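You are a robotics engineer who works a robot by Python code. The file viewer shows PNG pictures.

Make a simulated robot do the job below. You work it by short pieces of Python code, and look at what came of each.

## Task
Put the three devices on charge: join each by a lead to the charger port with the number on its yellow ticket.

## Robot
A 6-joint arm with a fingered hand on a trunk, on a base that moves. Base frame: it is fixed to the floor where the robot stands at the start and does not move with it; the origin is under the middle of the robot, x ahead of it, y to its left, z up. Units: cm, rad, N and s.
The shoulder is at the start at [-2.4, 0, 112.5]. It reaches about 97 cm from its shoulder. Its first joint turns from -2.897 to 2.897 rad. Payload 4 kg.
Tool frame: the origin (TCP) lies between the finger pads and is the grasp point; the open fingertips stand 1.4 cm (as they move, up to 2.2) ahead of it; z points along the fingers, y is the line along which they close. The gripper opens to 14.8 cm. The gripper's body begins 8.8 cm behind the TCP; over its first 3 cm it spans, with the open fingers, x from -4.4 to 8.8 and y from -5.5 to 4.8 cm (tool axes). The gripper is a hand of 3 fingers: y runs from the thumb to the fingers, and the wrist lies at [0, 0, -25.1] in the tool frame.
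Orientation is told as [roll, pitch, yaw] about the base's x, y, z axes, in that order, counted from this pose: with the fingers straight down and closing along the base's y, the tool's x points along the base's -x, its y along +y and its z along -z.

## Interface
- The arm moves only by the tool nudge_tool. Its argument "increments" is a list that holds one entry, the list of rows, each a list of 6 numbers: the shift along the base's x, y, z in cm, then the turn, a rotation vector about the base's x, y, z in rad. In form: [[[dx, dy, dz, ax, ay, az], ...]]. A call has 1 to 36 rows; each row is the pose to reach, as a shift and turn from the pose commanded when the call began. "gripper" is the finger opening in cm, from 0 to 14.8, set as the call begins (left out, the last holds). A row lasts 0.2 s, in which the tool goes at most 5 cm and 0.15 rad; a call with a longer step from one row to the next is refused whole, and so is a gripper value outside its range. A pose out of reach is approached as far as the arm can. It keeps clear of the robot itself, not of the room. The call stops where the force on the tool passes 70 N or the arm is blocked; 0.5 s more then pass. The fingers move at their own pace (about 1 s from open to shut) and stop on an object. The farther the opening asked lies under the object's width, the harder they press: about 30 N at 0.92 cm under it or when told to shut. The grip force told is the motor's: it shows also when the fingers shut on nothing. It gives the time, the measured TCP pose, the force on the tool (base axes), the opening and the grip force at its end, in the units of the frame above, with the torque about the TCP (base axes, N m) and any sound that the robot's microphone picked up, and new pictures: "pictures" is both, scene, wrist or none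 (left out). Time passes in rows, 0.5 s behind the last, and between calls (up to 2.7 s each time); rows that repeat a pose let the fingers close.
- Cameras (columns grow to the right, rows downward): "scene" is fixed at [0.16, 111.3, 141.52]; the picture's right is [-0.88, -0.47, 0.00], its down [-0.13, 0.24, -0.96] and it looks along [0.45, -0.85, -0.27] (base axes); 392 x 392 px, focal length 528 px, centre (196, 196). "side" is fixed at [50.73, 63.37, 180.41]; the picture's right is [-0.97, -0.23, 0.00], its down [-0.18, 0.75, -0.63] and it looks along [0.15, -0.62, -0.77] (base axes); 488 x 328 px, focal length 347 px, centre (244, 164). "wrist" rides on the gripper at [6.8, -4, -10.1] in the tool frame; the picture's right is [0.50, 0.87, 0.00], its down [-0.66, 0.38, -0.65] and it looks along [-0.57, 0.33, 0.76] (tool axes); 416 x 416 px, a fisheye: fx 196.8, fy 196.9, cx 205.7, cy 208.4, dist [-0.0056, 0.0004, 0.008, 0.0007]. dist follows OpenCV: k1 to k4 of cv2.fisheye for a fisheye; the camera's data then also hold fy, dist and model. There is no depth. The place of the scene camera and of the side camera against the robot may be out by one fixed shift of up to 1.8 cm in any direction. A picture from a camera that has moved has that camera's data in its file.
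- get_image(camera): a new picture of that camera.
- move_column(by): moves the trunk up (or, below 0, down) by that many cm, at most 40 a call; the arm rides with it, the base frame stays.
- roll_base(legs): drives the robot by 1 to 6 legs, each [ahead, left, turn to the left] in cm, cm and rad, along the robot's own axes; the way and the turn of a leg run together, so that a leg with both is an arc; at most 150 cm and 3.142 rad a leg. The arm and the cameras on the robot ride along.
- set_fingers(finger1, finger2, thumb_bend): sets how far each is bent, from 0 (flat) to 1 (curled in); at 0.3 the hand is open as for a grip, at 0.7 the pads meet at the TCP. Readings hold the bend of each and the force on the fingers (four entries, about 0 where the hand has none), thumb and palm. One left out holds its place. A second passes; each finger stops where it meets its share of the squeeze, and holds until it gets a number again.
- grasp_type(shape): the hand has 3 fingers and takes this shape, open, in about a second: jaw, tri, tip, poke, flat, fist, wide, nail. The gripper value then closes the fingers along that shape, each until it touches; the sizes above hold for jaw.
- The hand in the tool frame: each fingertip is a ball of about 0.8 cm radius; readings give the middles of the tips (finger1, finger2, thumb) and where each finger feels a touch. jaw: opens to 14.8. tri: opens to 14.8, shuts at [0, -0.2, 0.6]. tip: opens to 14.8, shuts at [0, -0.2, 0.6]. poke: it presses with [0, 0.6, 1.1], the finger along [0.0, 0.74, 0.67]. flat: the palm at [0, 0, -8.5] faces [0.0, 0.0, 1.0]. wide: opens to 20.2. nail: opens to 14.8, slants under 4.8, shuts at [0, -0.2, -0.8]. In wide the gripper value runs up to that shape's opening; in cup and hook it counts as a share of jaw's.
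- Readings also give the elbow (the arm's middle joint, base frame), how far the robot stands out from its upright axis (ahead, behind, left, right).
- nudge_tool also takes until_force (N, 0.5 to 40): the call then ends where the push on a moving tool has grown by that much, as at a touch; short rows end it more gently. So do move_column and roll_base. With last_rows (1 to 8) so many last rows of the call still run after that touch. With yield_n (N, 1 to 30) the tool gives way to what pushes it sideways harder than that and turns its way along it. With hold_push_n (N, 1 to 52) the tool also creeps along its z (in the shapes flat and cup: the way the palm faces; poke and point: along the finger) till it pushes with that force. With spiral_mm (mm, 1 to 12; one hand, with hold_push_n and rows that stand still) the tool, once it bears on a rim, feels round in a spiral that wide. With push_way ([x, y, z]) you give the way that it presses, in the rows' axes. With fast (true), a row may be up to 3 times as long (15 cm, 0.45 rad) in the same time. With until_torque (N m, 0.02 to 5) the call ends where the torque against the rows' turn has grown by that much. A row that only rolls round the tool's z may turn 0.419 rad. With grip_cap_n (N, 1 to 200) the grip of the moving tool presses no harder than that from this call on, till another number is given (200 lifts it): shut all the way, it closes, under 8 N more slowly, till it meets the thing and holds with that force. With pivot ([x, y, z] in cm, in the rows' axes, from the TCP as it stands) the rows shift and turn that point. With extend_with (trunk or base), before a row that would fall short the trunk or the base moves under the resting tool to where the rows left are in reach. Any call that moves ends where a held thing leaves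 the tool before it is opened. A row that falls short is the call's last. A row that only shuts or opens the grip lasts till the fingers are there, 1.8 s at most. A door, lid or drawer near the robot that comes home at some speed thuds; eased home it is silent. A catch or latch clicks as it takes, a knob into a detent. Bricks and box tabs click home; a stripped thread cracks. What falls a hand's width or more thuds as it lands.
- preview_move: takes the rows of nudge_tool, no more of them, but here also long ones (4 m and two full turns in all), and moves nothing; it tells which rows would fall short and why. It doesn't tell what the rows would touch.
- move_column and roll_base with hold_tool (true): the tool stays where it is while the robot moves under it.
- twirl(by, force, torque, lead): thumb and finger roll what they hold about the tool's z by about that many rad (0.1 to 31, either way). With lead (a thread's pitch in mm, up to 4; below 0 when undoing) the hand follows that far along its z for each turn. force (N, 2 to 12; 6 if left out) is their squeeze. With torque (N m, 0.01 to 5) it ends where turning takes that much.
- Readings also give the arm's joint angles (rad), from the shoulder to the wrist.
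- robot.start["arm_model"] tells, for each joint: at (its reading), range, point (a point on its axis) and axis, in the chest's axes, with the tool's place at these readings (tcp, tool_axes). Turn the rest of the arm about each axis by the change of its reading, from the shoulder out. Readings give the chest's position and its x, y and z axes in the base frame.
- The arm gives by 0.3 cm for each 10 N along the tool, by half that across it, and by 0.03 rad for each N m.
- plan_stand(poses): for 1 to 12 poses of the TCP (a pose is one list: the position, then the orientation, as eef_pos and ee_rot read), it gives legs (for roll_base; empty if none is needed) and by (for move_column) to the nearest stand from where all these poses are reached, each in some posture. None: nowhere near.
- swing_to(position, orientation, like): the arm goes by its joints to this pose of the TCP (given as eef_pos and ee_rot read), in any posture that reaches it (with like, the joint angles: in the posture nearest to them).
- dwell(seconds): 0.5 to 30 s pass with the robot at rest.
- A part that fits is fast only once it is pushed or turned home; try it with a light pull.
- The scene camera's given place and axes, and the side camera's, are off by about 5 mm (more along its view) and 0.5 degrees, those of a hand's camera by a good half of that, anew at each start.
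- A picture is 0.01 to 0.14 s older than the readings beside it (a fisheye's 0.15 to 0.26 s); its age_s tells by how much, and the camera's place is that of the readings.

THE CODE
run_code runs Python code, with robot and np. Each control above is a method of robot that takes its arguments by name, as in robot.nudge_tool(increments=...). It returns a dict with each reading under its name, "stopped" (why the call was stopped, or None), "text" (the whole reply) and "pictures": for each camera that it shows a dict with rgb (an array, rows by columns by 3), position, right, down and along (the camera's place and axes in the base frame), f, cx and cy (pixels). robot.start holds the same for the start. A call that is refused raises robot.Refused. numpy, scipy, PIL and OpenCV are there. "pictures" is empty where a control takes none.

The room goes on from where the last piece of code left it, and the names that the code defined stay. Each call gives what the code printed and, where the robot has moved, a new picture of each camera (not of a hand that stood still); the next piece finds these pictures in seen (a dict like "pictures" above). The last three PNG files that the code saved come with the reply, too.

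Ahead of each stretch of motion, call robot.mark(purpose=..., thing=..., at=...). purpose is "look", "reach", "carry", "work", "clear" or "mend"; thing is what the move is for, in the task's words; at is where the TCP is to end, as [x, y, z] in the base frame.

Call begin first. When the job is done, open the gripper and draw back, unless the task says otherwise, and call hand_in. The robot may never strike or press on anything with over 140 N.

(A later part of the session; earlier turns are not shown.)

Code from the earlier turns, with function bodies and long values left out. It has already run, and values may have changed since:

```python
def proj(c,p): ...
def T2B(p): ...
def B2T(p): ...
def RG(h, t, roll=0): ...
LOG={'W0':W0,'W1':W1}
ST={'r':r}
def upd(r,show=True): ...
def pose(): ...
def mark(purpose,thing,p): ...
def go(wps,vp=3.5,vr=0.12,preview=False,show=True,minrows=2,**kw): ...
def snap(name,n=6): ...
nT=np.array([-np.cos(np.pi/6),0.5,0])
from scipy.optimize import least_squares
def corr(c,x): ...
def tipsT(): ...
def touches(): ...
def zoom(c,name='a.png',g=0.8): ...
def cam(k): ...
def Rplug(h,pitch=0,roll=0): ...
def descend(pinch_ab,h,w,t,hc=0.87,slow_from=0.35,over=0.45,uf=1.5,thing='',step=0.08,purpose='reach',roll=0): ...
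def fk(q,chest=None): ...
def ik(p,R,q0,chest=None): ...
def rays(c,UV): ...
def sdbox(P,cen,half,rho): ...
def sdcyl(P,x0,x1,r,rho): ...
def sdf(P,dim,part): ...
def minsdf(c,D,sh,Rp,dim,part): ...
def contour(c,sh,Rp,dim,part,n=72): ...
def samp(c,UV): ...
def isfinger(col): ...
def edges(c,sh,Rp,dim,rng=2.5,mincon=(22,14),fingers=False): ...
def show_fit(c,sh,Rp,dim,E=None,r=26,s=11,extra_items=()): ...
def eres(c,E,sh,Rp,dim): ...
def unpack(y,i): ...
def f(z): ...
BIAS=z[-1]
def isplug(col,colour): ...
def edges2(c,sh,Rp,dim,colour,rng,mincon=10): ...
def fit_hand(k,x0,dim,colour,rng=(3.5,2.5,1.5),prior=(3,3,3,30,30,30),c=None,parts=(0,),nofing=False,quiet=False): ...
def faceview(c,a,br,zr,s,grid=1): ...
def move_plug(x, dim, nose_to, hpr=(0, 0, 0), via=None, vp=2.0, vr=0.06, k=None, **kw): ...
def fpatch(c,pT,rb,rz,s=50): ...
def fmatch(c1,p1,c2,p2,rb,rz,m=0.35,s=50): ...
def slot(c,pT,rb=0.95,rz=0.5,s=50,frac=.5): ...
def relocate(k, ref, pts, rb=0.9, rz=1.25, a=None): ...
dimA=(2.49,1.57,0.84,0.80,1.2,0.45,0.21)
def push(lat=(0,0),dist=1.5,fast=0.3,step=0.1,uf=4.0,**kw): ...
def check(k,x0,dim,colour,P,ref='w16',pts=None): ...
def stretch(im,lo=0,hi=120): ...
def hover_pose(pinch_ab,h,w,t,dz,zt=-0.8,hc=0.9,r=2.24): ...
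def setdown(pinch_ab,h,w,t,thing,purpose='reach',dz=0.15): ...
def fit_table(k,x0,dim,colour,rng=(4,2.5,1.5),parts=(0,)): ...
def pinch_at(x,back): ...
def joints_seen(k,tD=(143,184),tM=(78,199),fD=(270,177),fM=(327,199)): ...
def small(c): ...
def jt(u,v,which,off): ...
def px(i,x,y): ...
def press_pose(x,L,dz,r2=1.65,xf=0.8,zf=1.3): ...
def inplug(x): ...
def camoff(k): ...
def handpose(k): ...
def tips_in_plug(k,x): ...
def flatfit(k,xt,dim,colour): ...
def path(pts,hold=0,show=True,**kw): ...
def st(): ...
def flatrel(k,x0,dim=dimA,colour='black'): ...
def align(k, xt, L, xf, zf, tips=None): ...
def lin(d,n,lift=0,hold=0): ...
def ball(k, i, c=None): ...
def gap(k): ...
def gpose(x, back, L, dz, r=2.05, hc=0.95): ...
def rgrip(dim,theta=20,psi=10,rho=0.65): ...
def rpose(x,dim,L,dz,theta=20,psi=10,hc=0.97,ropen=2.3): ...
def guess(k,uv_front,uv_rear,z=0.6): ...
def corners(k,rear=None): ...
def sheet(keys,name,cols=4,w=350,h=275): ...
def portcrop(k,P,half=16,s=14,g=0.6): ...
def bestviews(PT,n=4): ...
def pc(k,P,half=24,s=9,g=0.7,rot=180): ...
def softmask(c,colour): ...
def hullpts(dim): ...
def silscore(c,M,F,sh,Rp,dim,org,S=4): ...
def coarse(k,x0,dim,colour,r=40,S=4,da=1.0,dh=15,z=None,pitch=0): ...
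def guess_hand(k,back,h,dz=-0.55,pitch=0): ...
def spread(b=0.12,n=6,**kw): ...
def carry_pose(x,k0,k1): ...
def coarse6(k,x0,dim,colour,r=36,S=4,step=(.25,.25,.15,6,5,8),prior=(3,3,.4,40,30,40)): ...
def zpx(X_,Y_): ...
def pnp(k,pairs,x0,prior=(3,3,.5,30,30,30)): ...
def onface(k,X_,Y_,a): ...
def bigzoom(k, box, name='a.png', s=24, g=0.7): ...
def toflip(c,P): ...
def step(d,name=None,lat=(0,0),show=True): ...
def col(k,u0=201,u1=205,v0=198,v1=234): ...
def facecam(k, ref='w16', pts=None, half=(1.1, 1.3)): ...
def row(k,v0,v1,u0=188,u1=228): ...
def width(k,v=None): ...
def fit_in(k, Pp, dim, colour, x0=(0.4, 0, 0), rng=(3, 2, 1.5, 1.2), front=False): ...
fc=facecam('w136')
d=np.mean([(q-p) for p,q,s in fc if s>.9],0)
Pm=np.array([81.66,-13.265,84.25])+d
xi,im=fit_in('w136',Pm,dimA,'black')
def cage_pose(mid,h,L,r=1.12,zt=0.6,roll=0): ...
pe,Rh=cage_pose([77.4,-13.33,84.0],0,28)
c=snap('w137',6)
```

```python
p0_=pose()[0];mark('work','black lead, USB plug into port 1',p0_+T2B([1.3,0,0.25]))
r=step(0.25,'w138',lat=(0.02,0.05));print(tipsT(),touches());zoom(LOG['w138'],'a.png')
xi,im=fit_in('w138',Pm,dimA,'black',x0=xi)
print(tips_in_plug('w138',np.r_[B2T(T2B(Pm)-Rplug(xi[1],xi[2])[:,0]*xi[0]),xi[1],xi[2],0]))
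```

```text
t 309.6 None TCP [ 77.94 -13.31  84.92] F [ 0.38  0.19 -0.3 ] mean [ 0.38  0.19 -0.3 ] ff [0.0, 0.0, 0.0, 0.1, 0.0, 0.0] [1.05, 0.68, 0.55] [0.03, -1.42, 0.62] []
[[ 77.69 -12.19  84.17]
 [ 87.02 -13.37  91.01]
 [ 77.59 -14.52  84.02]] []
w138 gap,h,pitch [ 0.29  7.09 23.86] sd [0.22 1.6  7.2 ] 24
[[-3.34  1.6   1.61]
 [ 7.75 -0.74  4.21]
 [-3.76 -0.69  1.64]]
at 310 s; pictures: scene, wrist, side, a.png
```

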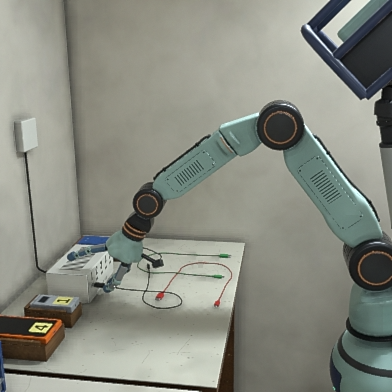

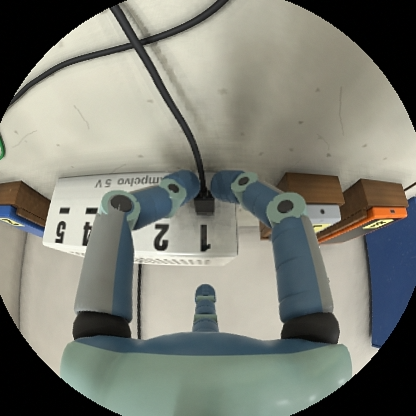

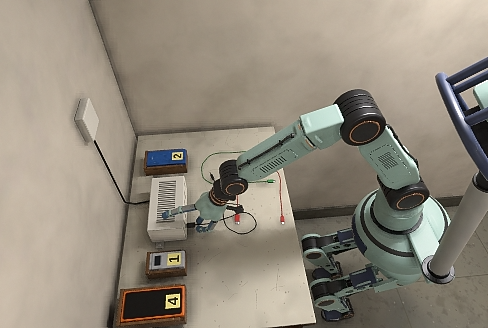

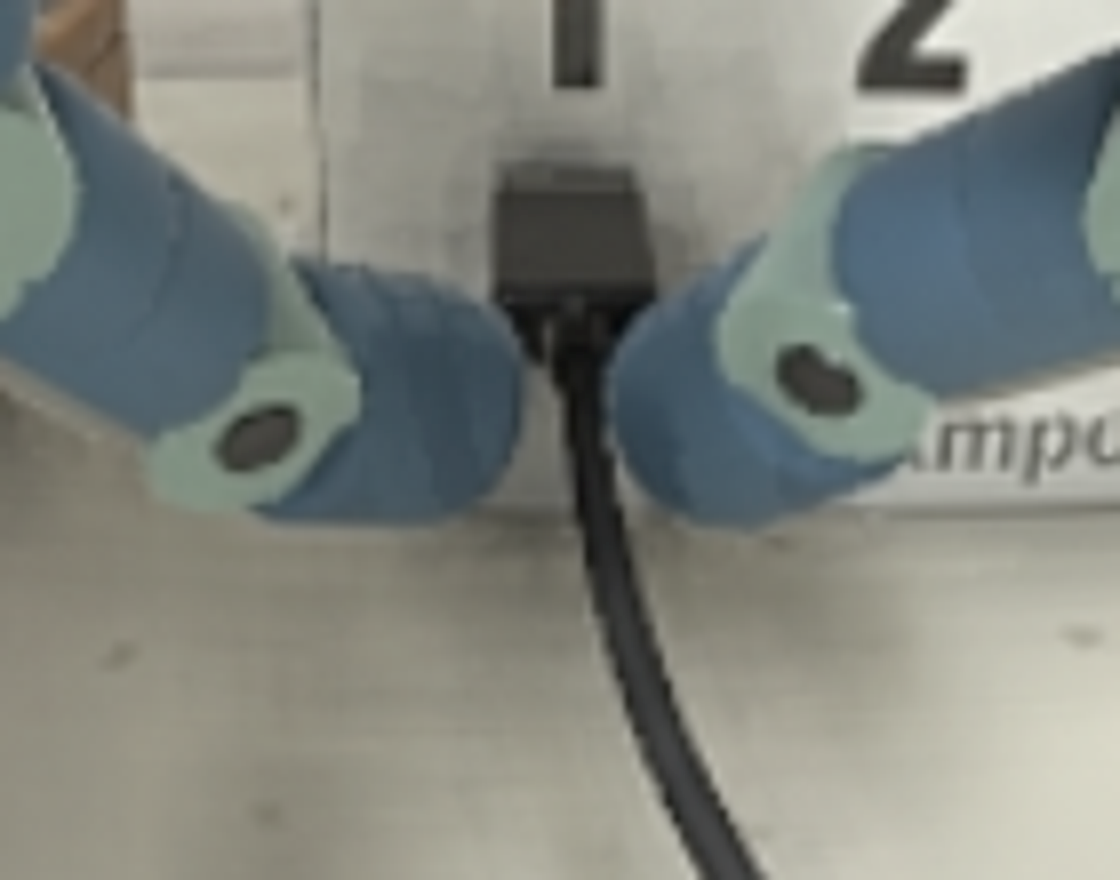

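```python
r=upd(robot.set_fingers(finger1=0.688,thumb_bend=0.689));print(tipsT(),touches())
r=step(0.45,'w139',lat=(0.0,0.03));print(tipsT(),touches());zoom(LOG['w139'],'a.png')
```

```text
t 310.5 stop None TCP_T [ 77.91 -13.32  84.92] rot [0.266, -0.419, -0.243] F_T [-0.48 -0.47 -1.1 ] tq [-0.01, -0.01, -0.01]
   bend [0.68, 0.06, 0.68] ff [0.0, 0.0, 0.0, 0.0, 0.1, 0.0] tips [[1.05, 0.68, 0.55], [-9.47, 5.36, -1.08], [0.02, -1.17, 0.48]] gf 0.0 q [-0.03, 0.304, 0.0, 1.707, -0.03, 0.421, -1.005]
    {'mean force': [-0.14, -0.15, -0.36]}
[[ 77.66 -12.2   84.17]
 [ 86.99 -13.38  91.01]
 [ 77.61 -14.32  84.21]] []
t 311.2 None TCP [ 78.23 -13.37  85.  ] F [-0.5   0.38 -0.5 ] mean [-0.5   0.38 -0.5 ] ff [0.1, 0.1, 0.1, 0.0, 0.5, 0.1] [1.05, 0.68, 0.55] [0.02, -1.17, 0.48] []
[[ 77.98 -12.25  84.25]
 [ 87.32 -13.43  91.08]
 [ 77.93 -14.37  84.29]] [None, None, [78.7, -14.25, 84.18]]
at 311 s; pictures: scene, wrist, side, a.png
```

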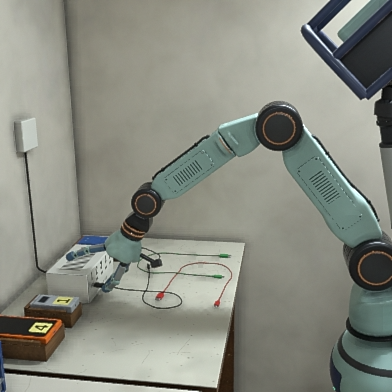

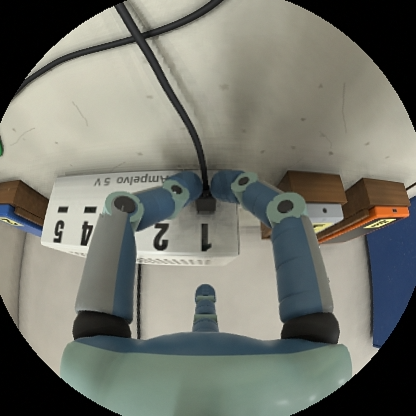

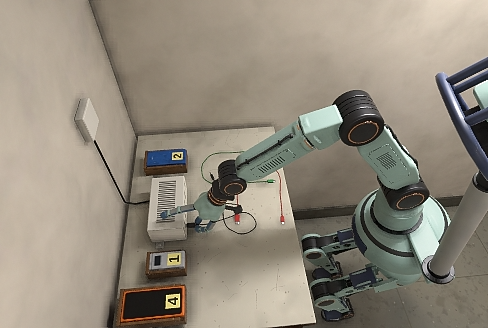

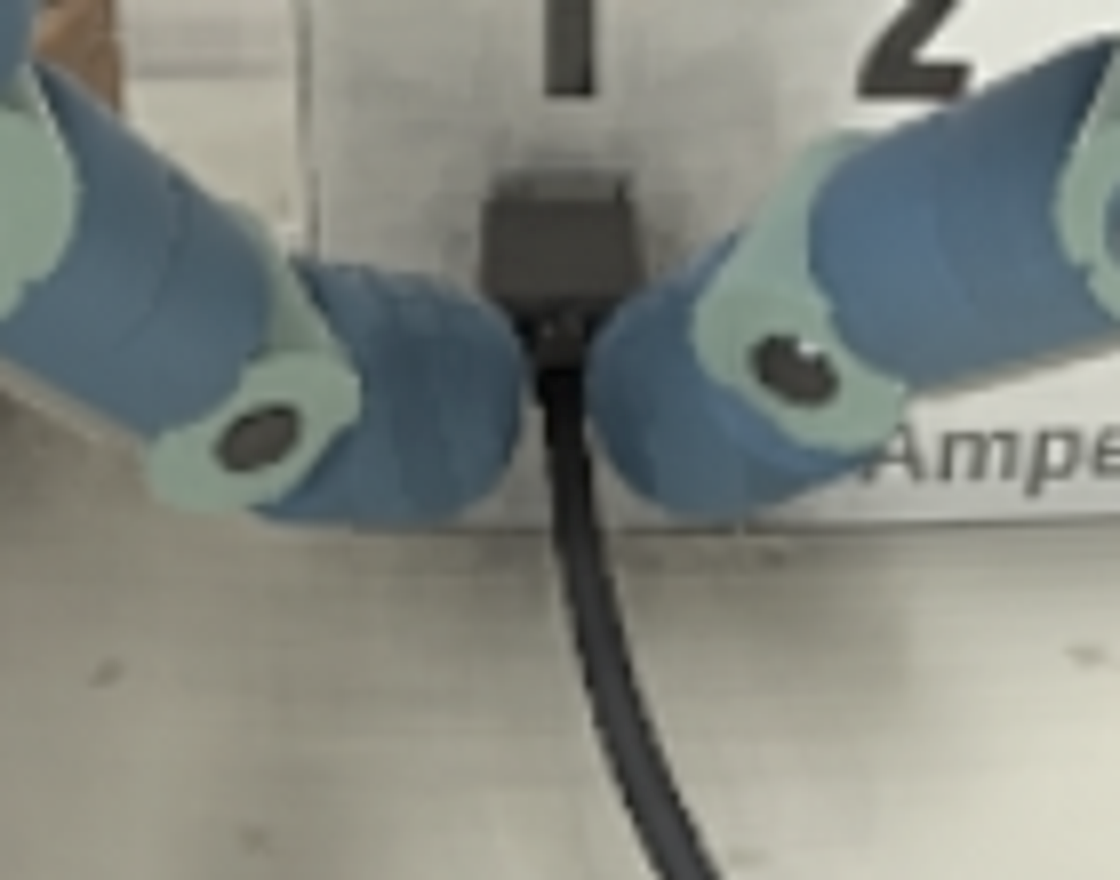

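```python
r=step(0.4,'w140',lat=(0.03,-0.08));print(tipsT(),touches());zoom(LOG['w140'],'a.png')
```

```text
t 312.4 None TCP [ 78.34 -13.4   85.01] F [-8.49 -1.3  -0.1 ] mean [-8.49 -1.3  -0.1 ] ff [2.2, 0.0, 0.0, 0.0, 7.3, 0.0] [0.98, 0.68, 0.6] [-0.02, -1.07, 0.67] []
[[ 78.16 -12.32  84.24]
 [ 87.46 -13.49  91.03]
 [ 78.19 -14.34  84.17]] [[78.66, -12.6, 84.29], None, [78.69, -14.15, 84.23]]
at 312 s; pictures: scene, wrist, side, a.png
```

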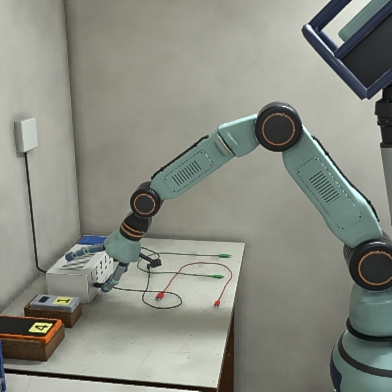

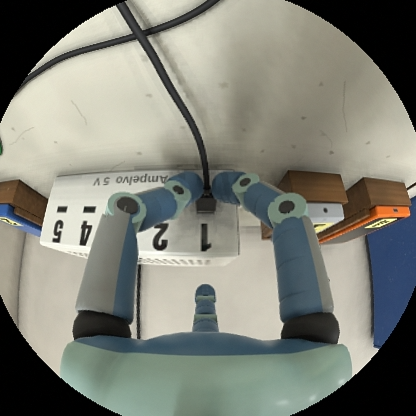

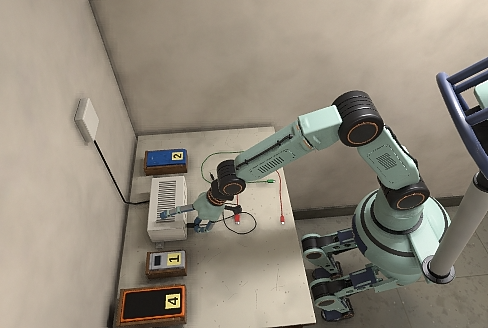

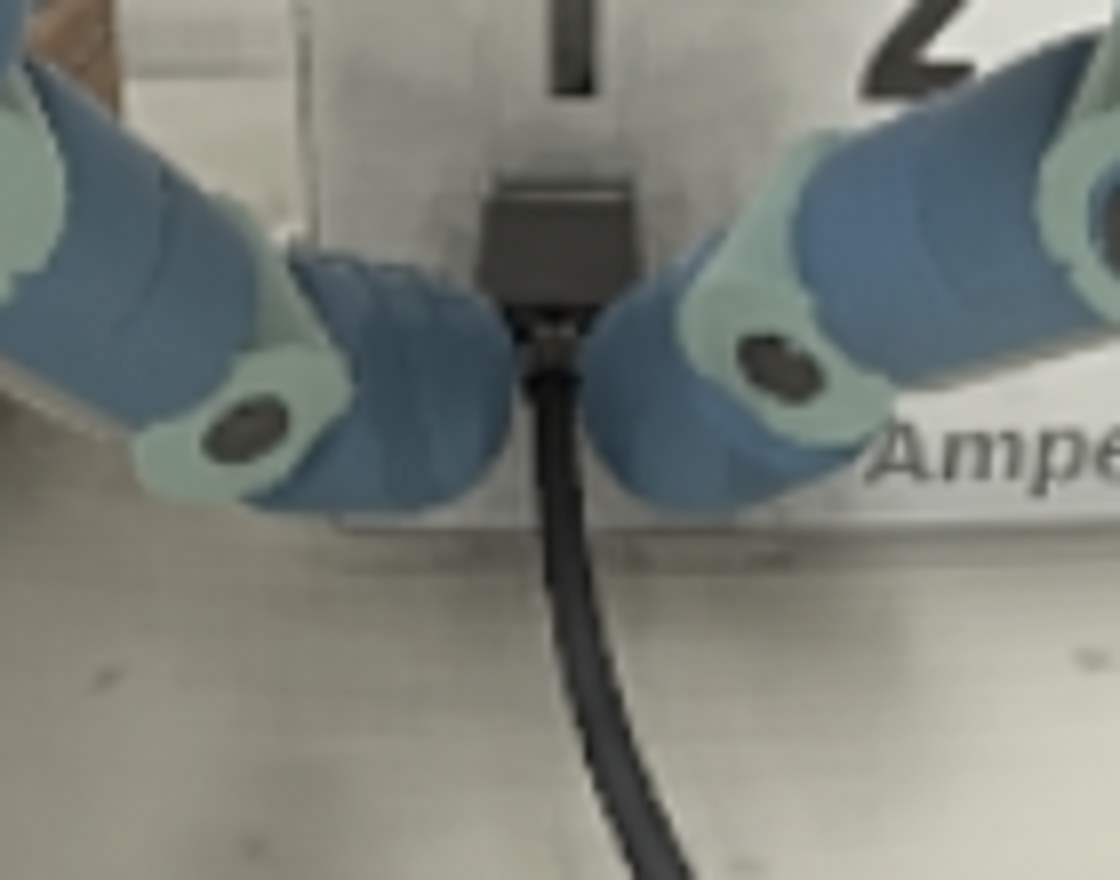

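```python
r=step(0.3,'w141',lat=(0.03,0.03));print(tipsT(),touches())
if -B2T(r['contact_force'])[0]<13:
    r=step(0.3,'w142',lat=(0.02,0.03));print(tipsT(),touches());zoom(LOG['w142'],'b.png')
zoom(LOG['w141'],'a.png')
```

```text
t 313.4 None TCP [ 78.55 -13.35  84.8 ] F [-9.41 -1.83 -0.9 ] mean [-9.41 -1.83 -0.9 ] ff [3.0, 0.0, 0.1, 0.0, 7.7, 0.0] [1.0, 0.51, 0.56] [0.01, -1.28, 0.48] []
[[ 78.27 -12.41  84.02]
 [ 87.68 -13.43  90.82]
 [ 78.21 -14.45  84.07]] [[78.72, -12.84, 83.97], None, [78.76, -14.43, 84.1]]
t 314.6 None TCP [ 78.7  -13.19  85.02] F [-12.67  -2.08   0.4 ] mean [-12.67  -2.08   0.4 ] ff [3.7, 0.0, 0.1, 0.0, 13.3, 0.0] [1.07, 0.99, 0.7] [-0.03, -0.61, 0.19] ['heard: snap']
[[ 78.65 -11.8   84.2 ]
 [ 87.84 -13.3   91.03]
 [ 78.55 -13.73  84.72]] [[79.08, -12.37, 84.19], None, [79.05, -13.9, 84.69]]
at 315 s; pictures: scene, wrist, side, b.png, a.png
```

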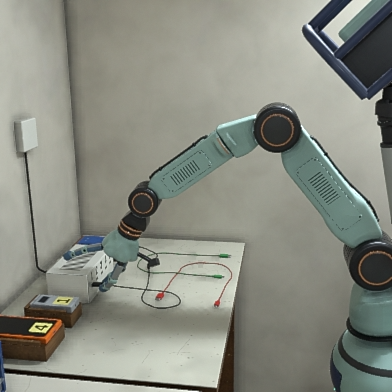

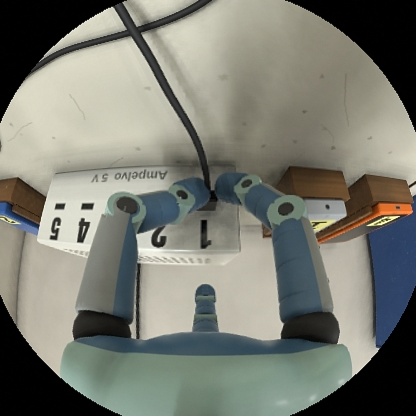

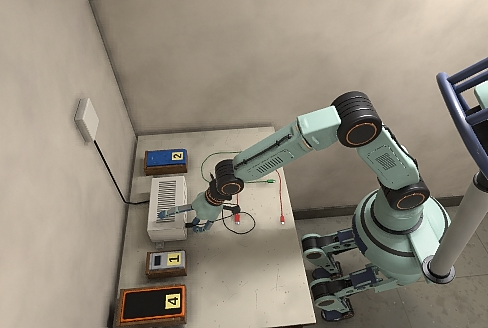

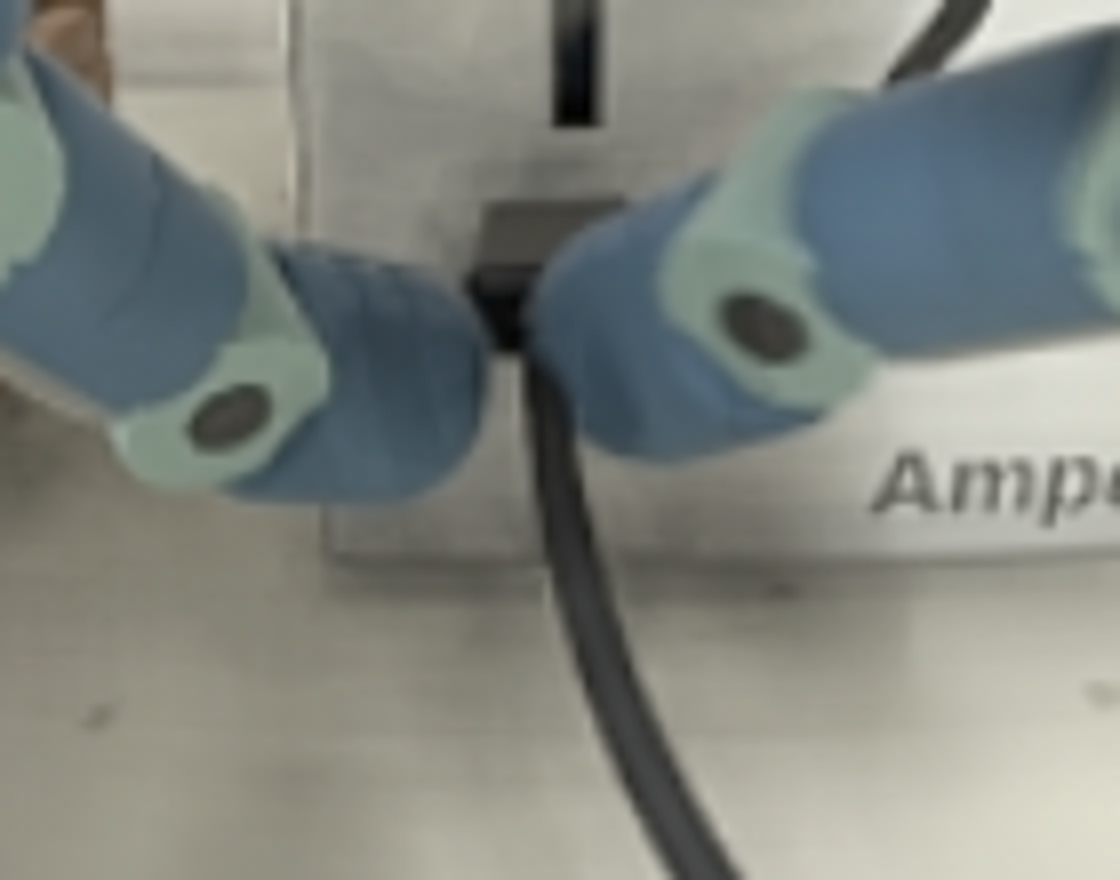

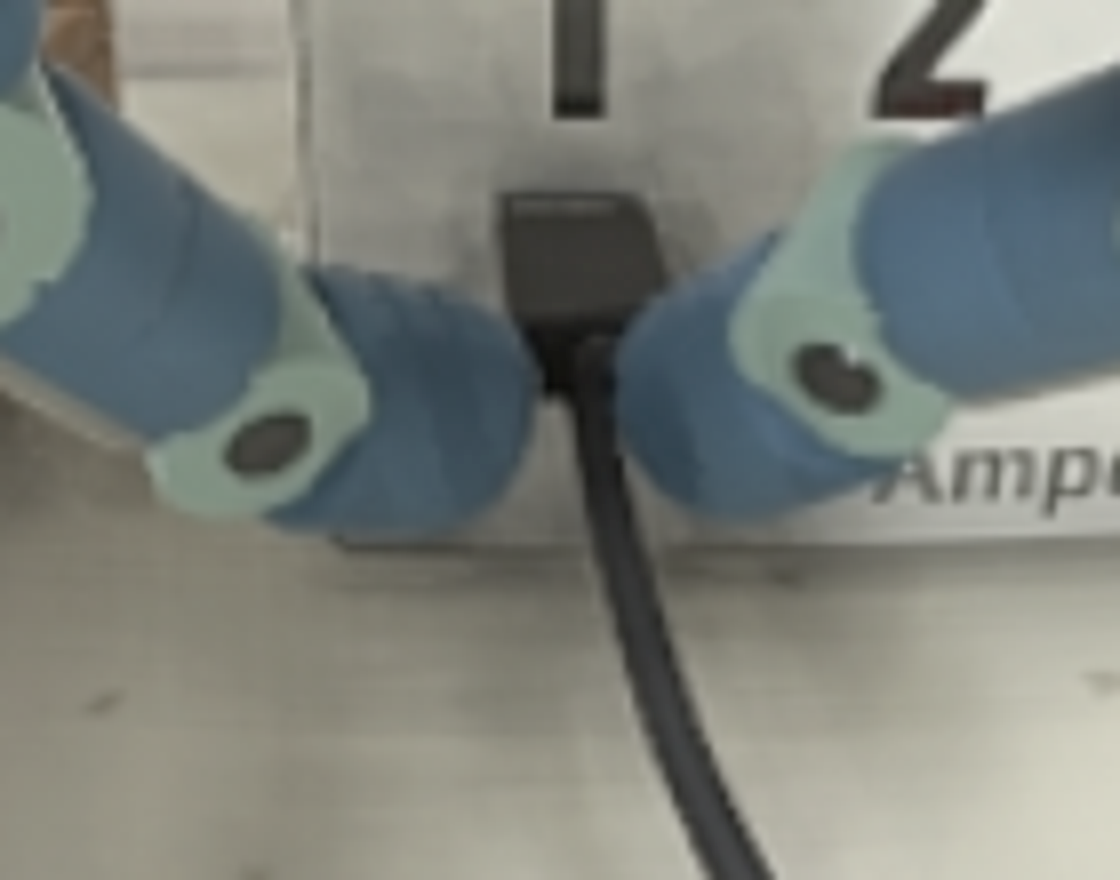

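```python
print(ST['r']['text'])
mark('clear','black lead, USB plug',pose()[0])
r=upd(robot.set_fingers(finger1=0.625,thumb_bend=0.625));print(tipsT(),touches())
c=snap('w143',8);zoom(c,'a.png')
fc=facecam('w143');d=np.mean([(q-p) for p,q,s in fc if s>.9],0);print(d)
xi,im=fit_in('w143',np.array([81.66,-13.265,84.25])+d,dimA,'black',x0=(0.1,0,0));im.save('b.png')
```

```text
t: 314.6
eef_pos: [78.7, 13.22, 85.02]
ee_rot: [0.259, -0.412, -0.246]
contact_force: [-11.3, -6.1, 0.4]
wrist_torque: [-0.03, 0.07, -0.08]
gripper_width: 0.48
gripper_force: 8.9
shape: fingers
bend: [0.66, 0.06, 0.68]
finger forces: [3.7, 0.0, 0.1, 0.0, 13.3, 0.0]
fingertips: [[1.07, 0.99, 0.7], [-9.47, 5.36, -1.08], [-0.03, -0.61, 0.19]]
touch: [[0.46, 0.68, 0.91], -, [-0.49, -0.54, 0.45]]
joint angles: [-0.03, 0.33, 0.0, 1.655, -0.031, 0.457, -1.0]
elbow: [39.62, -1.18, 124.74]
joints allow a turn about the tool's z of: [4.014, -1.92]
trunk travel left (down, up): [-9.7, 22.0]
robot x, y, heading: [21.29, -8.08, 0.327]
stands out: [71.5, 31.8, 34.8, 26.0]
chest position: [15.37, -10.0, 95.33]
chest axes: [[0.9246, 0.3136, -0.216], [-0.3212, 0.947, 0.0002], [0.2046, 0.0692, 0.9764]]
heard: snap
t 315.8 stop None TCP_T [ 79.21 -13.31  84.95] rot [0.261, -0.417, -0.244] F_T [ 0.5  -1.02 -0.2 ] tq [0.03, -0.02, -0.02]
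   bend [0.62, 0.06, 0.61] ff [0.1, 0.0, 0.0, 0.1, 0.0, 0.0] tips [[1.93, 1.26, 0.6], [-9.47, 5.36, -1.08], [0.03, -2.33, 0.6]] gf 0.0 q [-0.031, 0.337, 0.0, 1.644, -0.03, 0.452, -1.004]
    {'mean force': [-2.84, -0.71, 0.63]}
[[ 78.57 -11.26  83.94]
 [ 88.32 -13.39  91.  ]
 [ 78.45 -15.32  83.86]] []
[ 0.    0.01 -0.01]
w143 gap,h,pitch [-0.05 -1.65  7.1 ] sd [0.08 0.17 1.48] 46
at 316 s; pictures: scene, wrist, side, a.png, b.png
```

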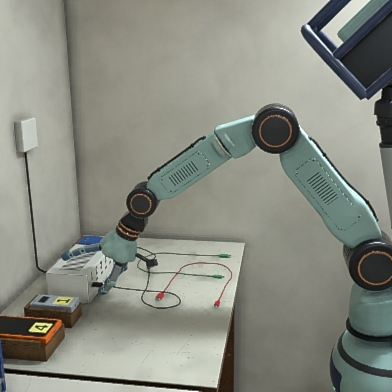

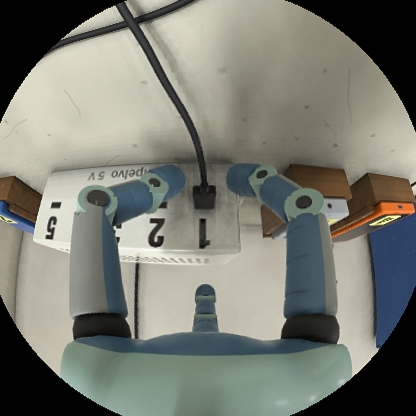

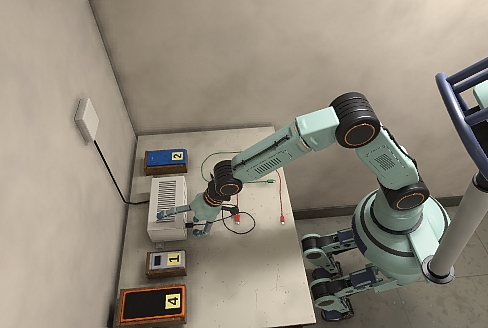

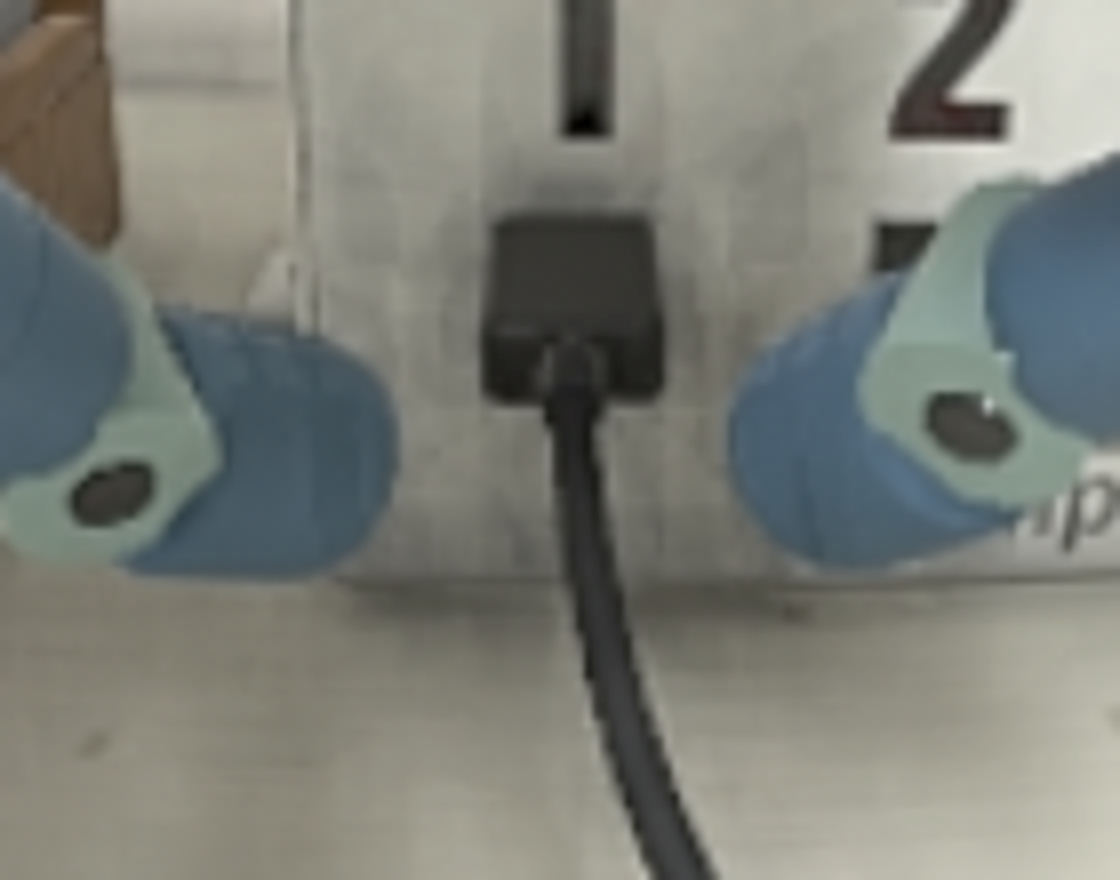

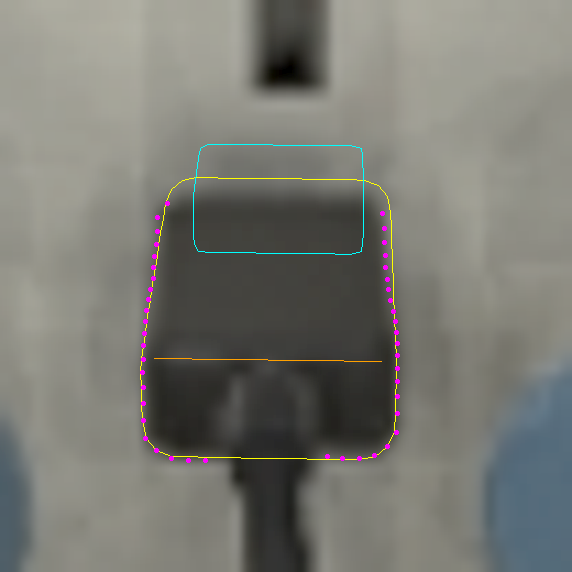

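```python
xi,im=fit_in('w143',np.array([81.66,-13.265,84.21])+d,dimA,'black',x0=(0.1,0,0),front=True)
p0_=pose()[0];mark('work','black lead, USB plug: light pull',p0_+T2B([1.35,0,0.25]))
r=path([[0.4,0,0.08],[1.0,0,0.2],[1.35,0,0.25]],grip_cap_n=10)
r=upd(robot.set_fingers(finger1=0.69,thumb_bend=0.687));print(tipsT(),touches());st()
c=snap('w144',4);zoom(c,'a.png')
```

```text
w143 gap,h,pitch [ 0.17 -1.53  2.44] sd [0.02 0.15 0.47] 63
t 316.6 stop None TCP_T [ 80.49 -13.1   85.26] rot [0.261, -0.415, -0.244] F_T [ 0.25 -0.19 -0.2 ] tq [0.02, 0.02, 0.01]
   bend [0.62, 0.06, 0.62] ff [0.1, 0.0, 0.1, 0.0, 0.1, 0.0] tips [[1.93, 1.26, 0.6], [-9.47, 5.36, -1.08], [0.03, -2.33, 0.6]] gf 0.1 q [-0.031, 0.363, 0.0, 1.588, -0.03, 0.483, -1.004]
    {"joints allow a turn about the tool's z of": [4.014, -1.92]}
t 317.9 stop None TCP_T [ 80.32 -13.45  85.26] rot [0.259, -0.415, -0.244] F_T [-3.   -5.94  0.8 ] tq [-0.03, 0.03, 0.01]
   bend [0.64, 0.06, 0.68] ff [2.3, 0.1, 0.1, 0.0, 8.2, 0.1] tips [[1.44, 1.07, 0.8], [-9.47, 5.36, -1.08], [0.01, -1.42, 0.66]] gf 4.9 q [-0.03, 0.363, 0.0, 1.592, -0.03, 0.483, -1.005]
    {'mean force': [-0.44, -2.07, 0.12], 'touch': [[1.11, 0.39, 0.74], None, [0.32, -0.78, 0.68]]}
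[[ 80.06 -11.8   84.22]
 [ 89.44 -13.53  91.29]
 [ 79.99 -14.68  84.34]] [[79.98, -12.56, 84.25], None, [80.05, -13.97, 84.35]]
   dist 2.87 r [ 1.79 10.88  1.42] n0 [-0.33 -0.68 -0.06] n2 [0.31 0.64 0.02]
at 318 s; pictures: scene, wrist, side, a.png
```

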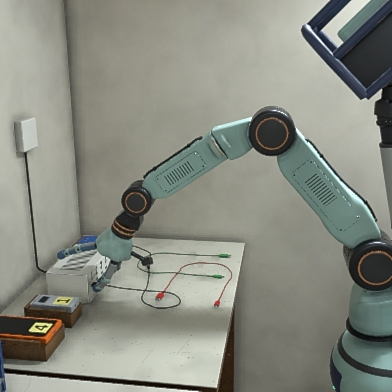

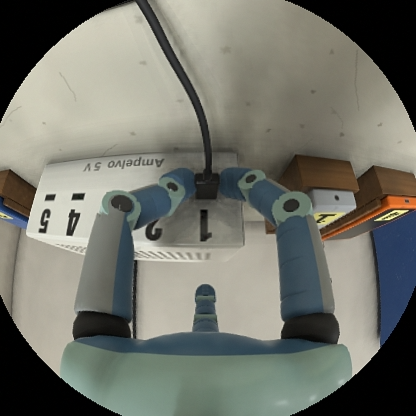

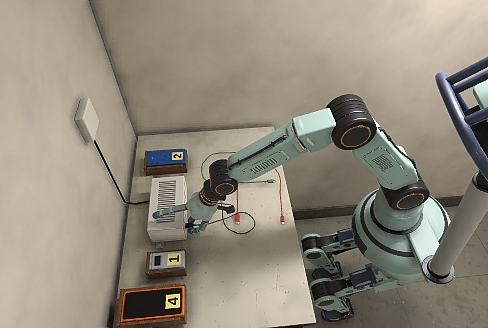

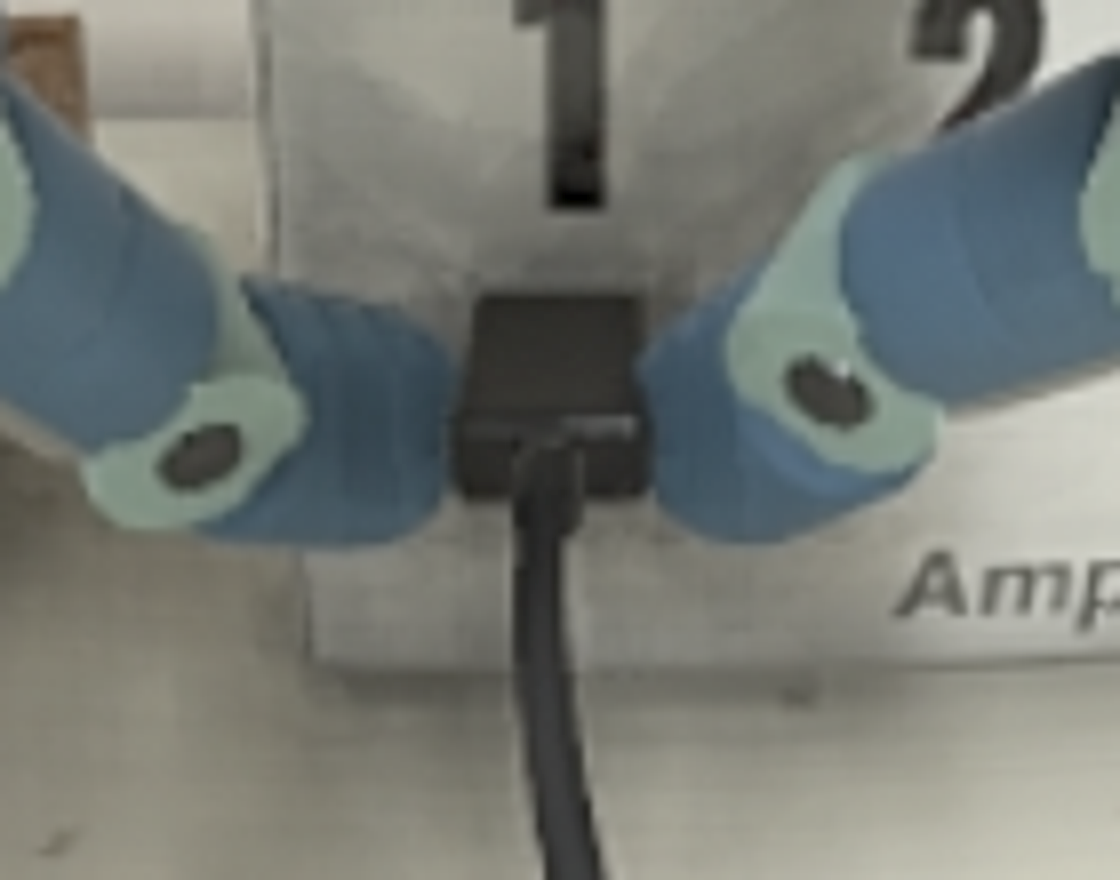

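```python
r=step(-0.33,'w145',lat=(-0.15,0));print(tipsT(),touches());zoom(LOG['w145'],'a.png')
```

```text
t 318.6 None TCP [ 80.24 -13.43  85.23] F [-0.2  -3.63  0.9 ] mean [-0.2  -3.63  0.9 ] ff [4.7, 0.0, 0.0, 0.0, 9.1, 0.0] [1.32, 1.11, 0.9] [0.0, -1.25, 0.62] []
[[ 80.14 -11.8   84.16]
 [ 89.35 -13.5   91.28]
 [ 79.98 -14.51  84.39]] [[79.89, -12.5, 84.17], None, [79.92, -13.95, 84.43]]
at 319 s; pictures: scene, wrist, side, a.png
```

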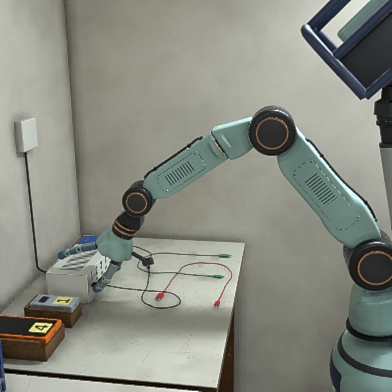

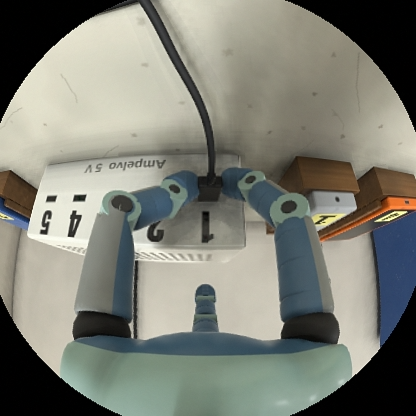

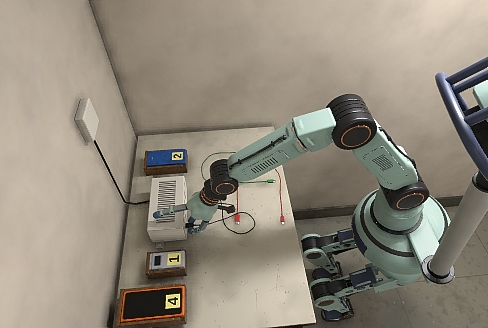

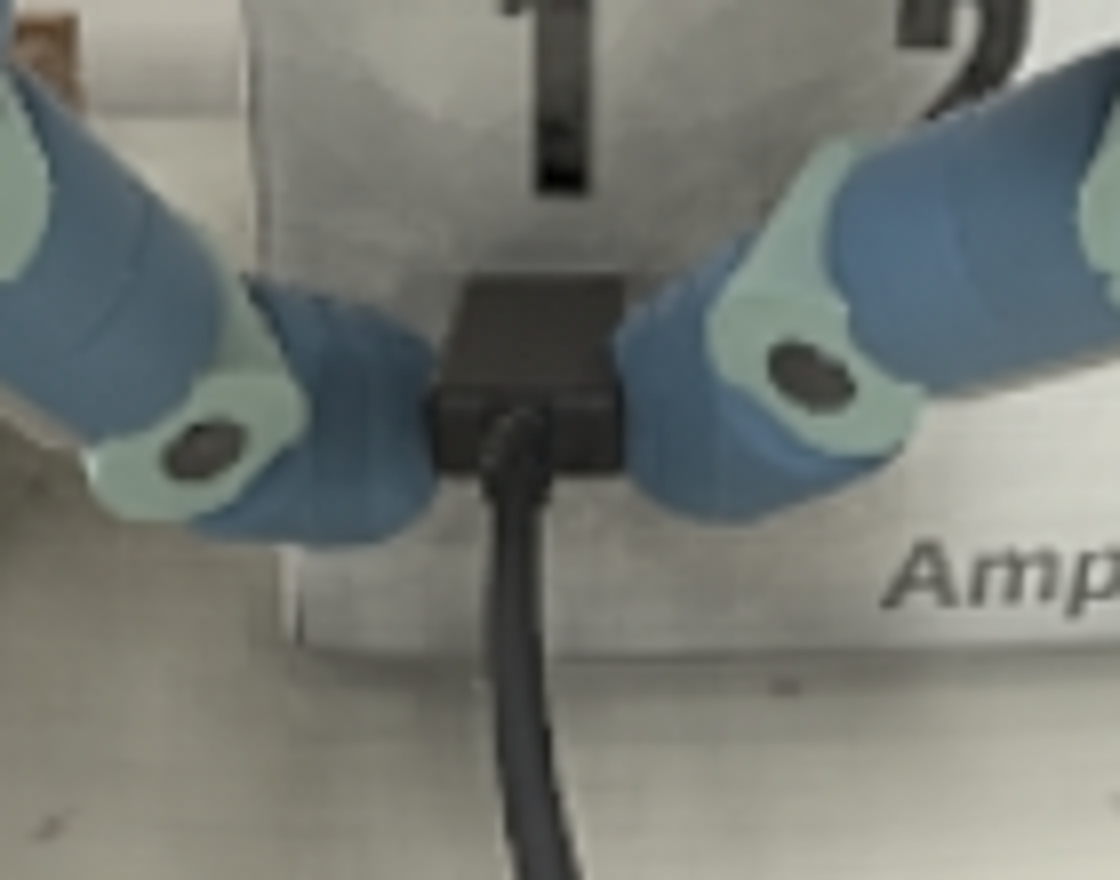

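```python
r=step(-0.27,'w146',lat=(-0.12,0));print(tipsT(),touches());zoom(LOG['w146'],'a.png')
mark('clear','black lead, USB plug',pose()[0])
r=upd(robot.set_fingers(finger1=0.6,thumb_bend=0.6));print([l for l in r['text'].split('\n') if 'heard' in l])
c=snap('w147',8);zoom(c,'b.png')
fc=facecam('w147');d=np.mean([(q-p) for p,q,s in fc if s>.9],0);print(d)
xi,im=fit_in('w147',np.array([81.66,-13.265,84.21])+d,dimA,'black',x0=(0.1,0,0),front=True)
```

```text
t 319.3 None TCP [ 80.19 -13.51  85.07] F [ 3.23 -2.28 -0.2 ] mean [ 3.23 -2.28 -0.2 ] ff [5.2, 0.1, 0.0, 0.1, 8.0, 0.0] [1.32, 1.11, 0.9] [0.0, -1.25, 0.62] []
[[ 80.1  -11.89  84.  ]
 [ 89.27 -13.61  91.17]
 [ 79.94 -14.59  84.22]] [[80.04, -12.47, 84.01], None, [79.91, -13.92, 84.31]]
t 320.6 stop None TCP_T [ 80.05 -13.58  85.04] rot [0.263, -0.418, -0.244] F_T [ 0.35  0.09 -0.1 ] tq [0.02, -0.03, 0.04]
   bend [0.6, 0.06, 0.59] ff [0.0, 0.0, 0.0, 0.0, 0.0, 0.0] tips [[2.29, 1.36, 0.7], [-9.47, 5.36, -1.08], [0.0, -2.71, 0.51]] gf 0.1 q [-0.026, 0.353, 0.0, 1.613, -0.021, 0.469, -1.014]
    {'mean force': [1.03, -0.56, 0.07]}
[]
[ 0.    0.03 -0.13]
w147 gap,h,pitch [ 0.02 -3.51 -0.71] sd [0.02 0.21 0.53] 63
at 321 s; pictures: scene, wrist, side, a.png, b.png
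```

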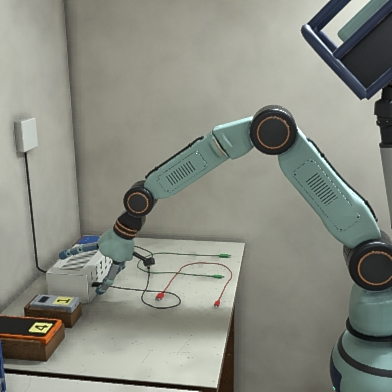

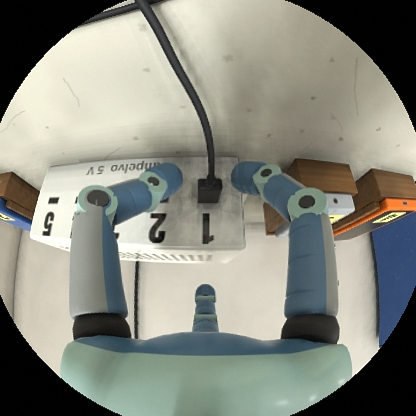

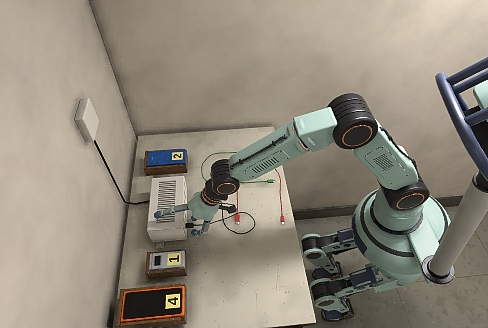

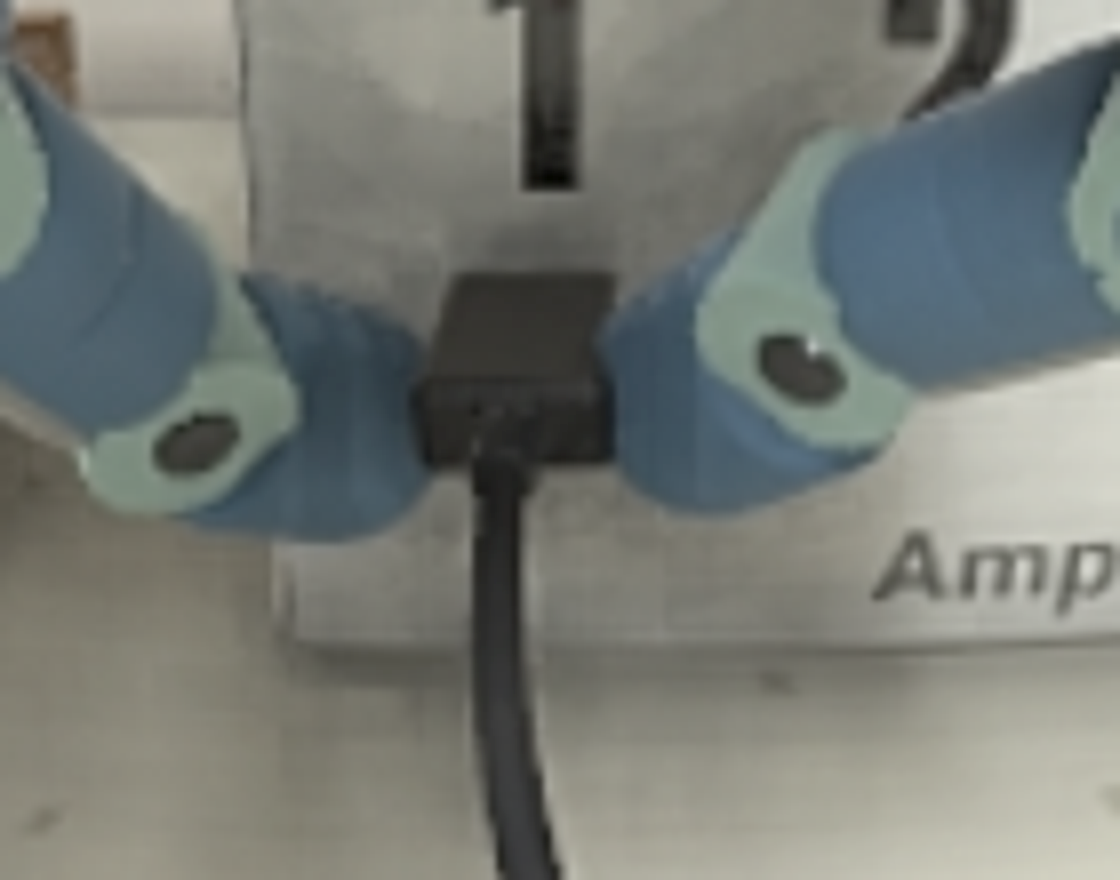

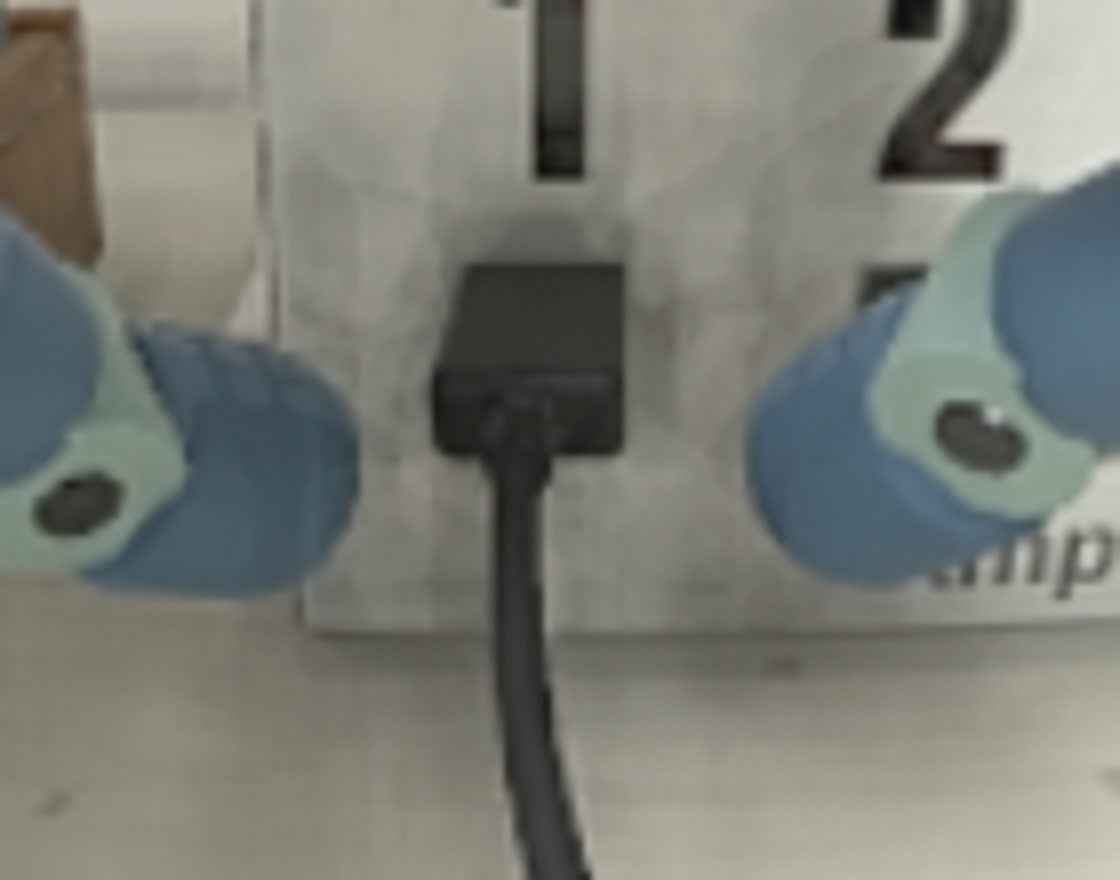

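```python
dimB=(2.3,1.0,0.95,1.0,0.38,0.38,0.2)
xb0=[72.6,-35.8,-80]
pe,Rh=hover_pose(pinch_at(xb0,1.4),-80,1.0,27,2.2,r=2.0)
p,R=pose()
w=[(p+T2B([-1.2,0,3.2]),R),(T2B([74.5,-18,90.5]),RG(-18,28)),(T2B([72.5,-31,87.5]),RG(-70,27)),(pe,Rh)]
go(w,vp=2.2,vr=0.11,preview=True)
mark('reach','black lead, barrel plug',pe)
r=go(w,vp=2.2,vr=0.11,gripper=2.8,grip_cap_n=30);print(tipsT())
c=snap('w148',8);zoom(c,'a.png')
```

```text
18 every row is in reach
fingertips at the last pose, as now bent (base frame): [[81.7, -7.9, 81.8], [84.4, -17.8, 88.9], [77.5, -10.1, 81.8]]
t 324.9 stop None TCP_T [ 72.44 -35.39  83.04] rot [0.246, -0.406, -1.639] F_T [ 0.91 -0.42  0.2 ] tq [0.05, -0.03, 0.02]
   bend [0.68, 0.68, 0.56] ff [0.1, 0.0, 0.0, 0.0, 0.1, 0.0] tips [[1.87, 1.12, -0.77], [-1.91, 1.14, -0.85], [0.02, -2.2, -0.76]] gf 0.1 q [0.175, 0.456, 0.0, 1.496, -0.534, 0.881, 0.501]
    {"joints allow a turn about the tool's z of": [2.443, -3.491]}
[[ 74.09 -33.79  83.24]
 [ 72.75 -36.96  84.81]
 [ 70.34 -34.4   83.22]]
at 325 s; pictures: scene, wrist, side, a.png
```

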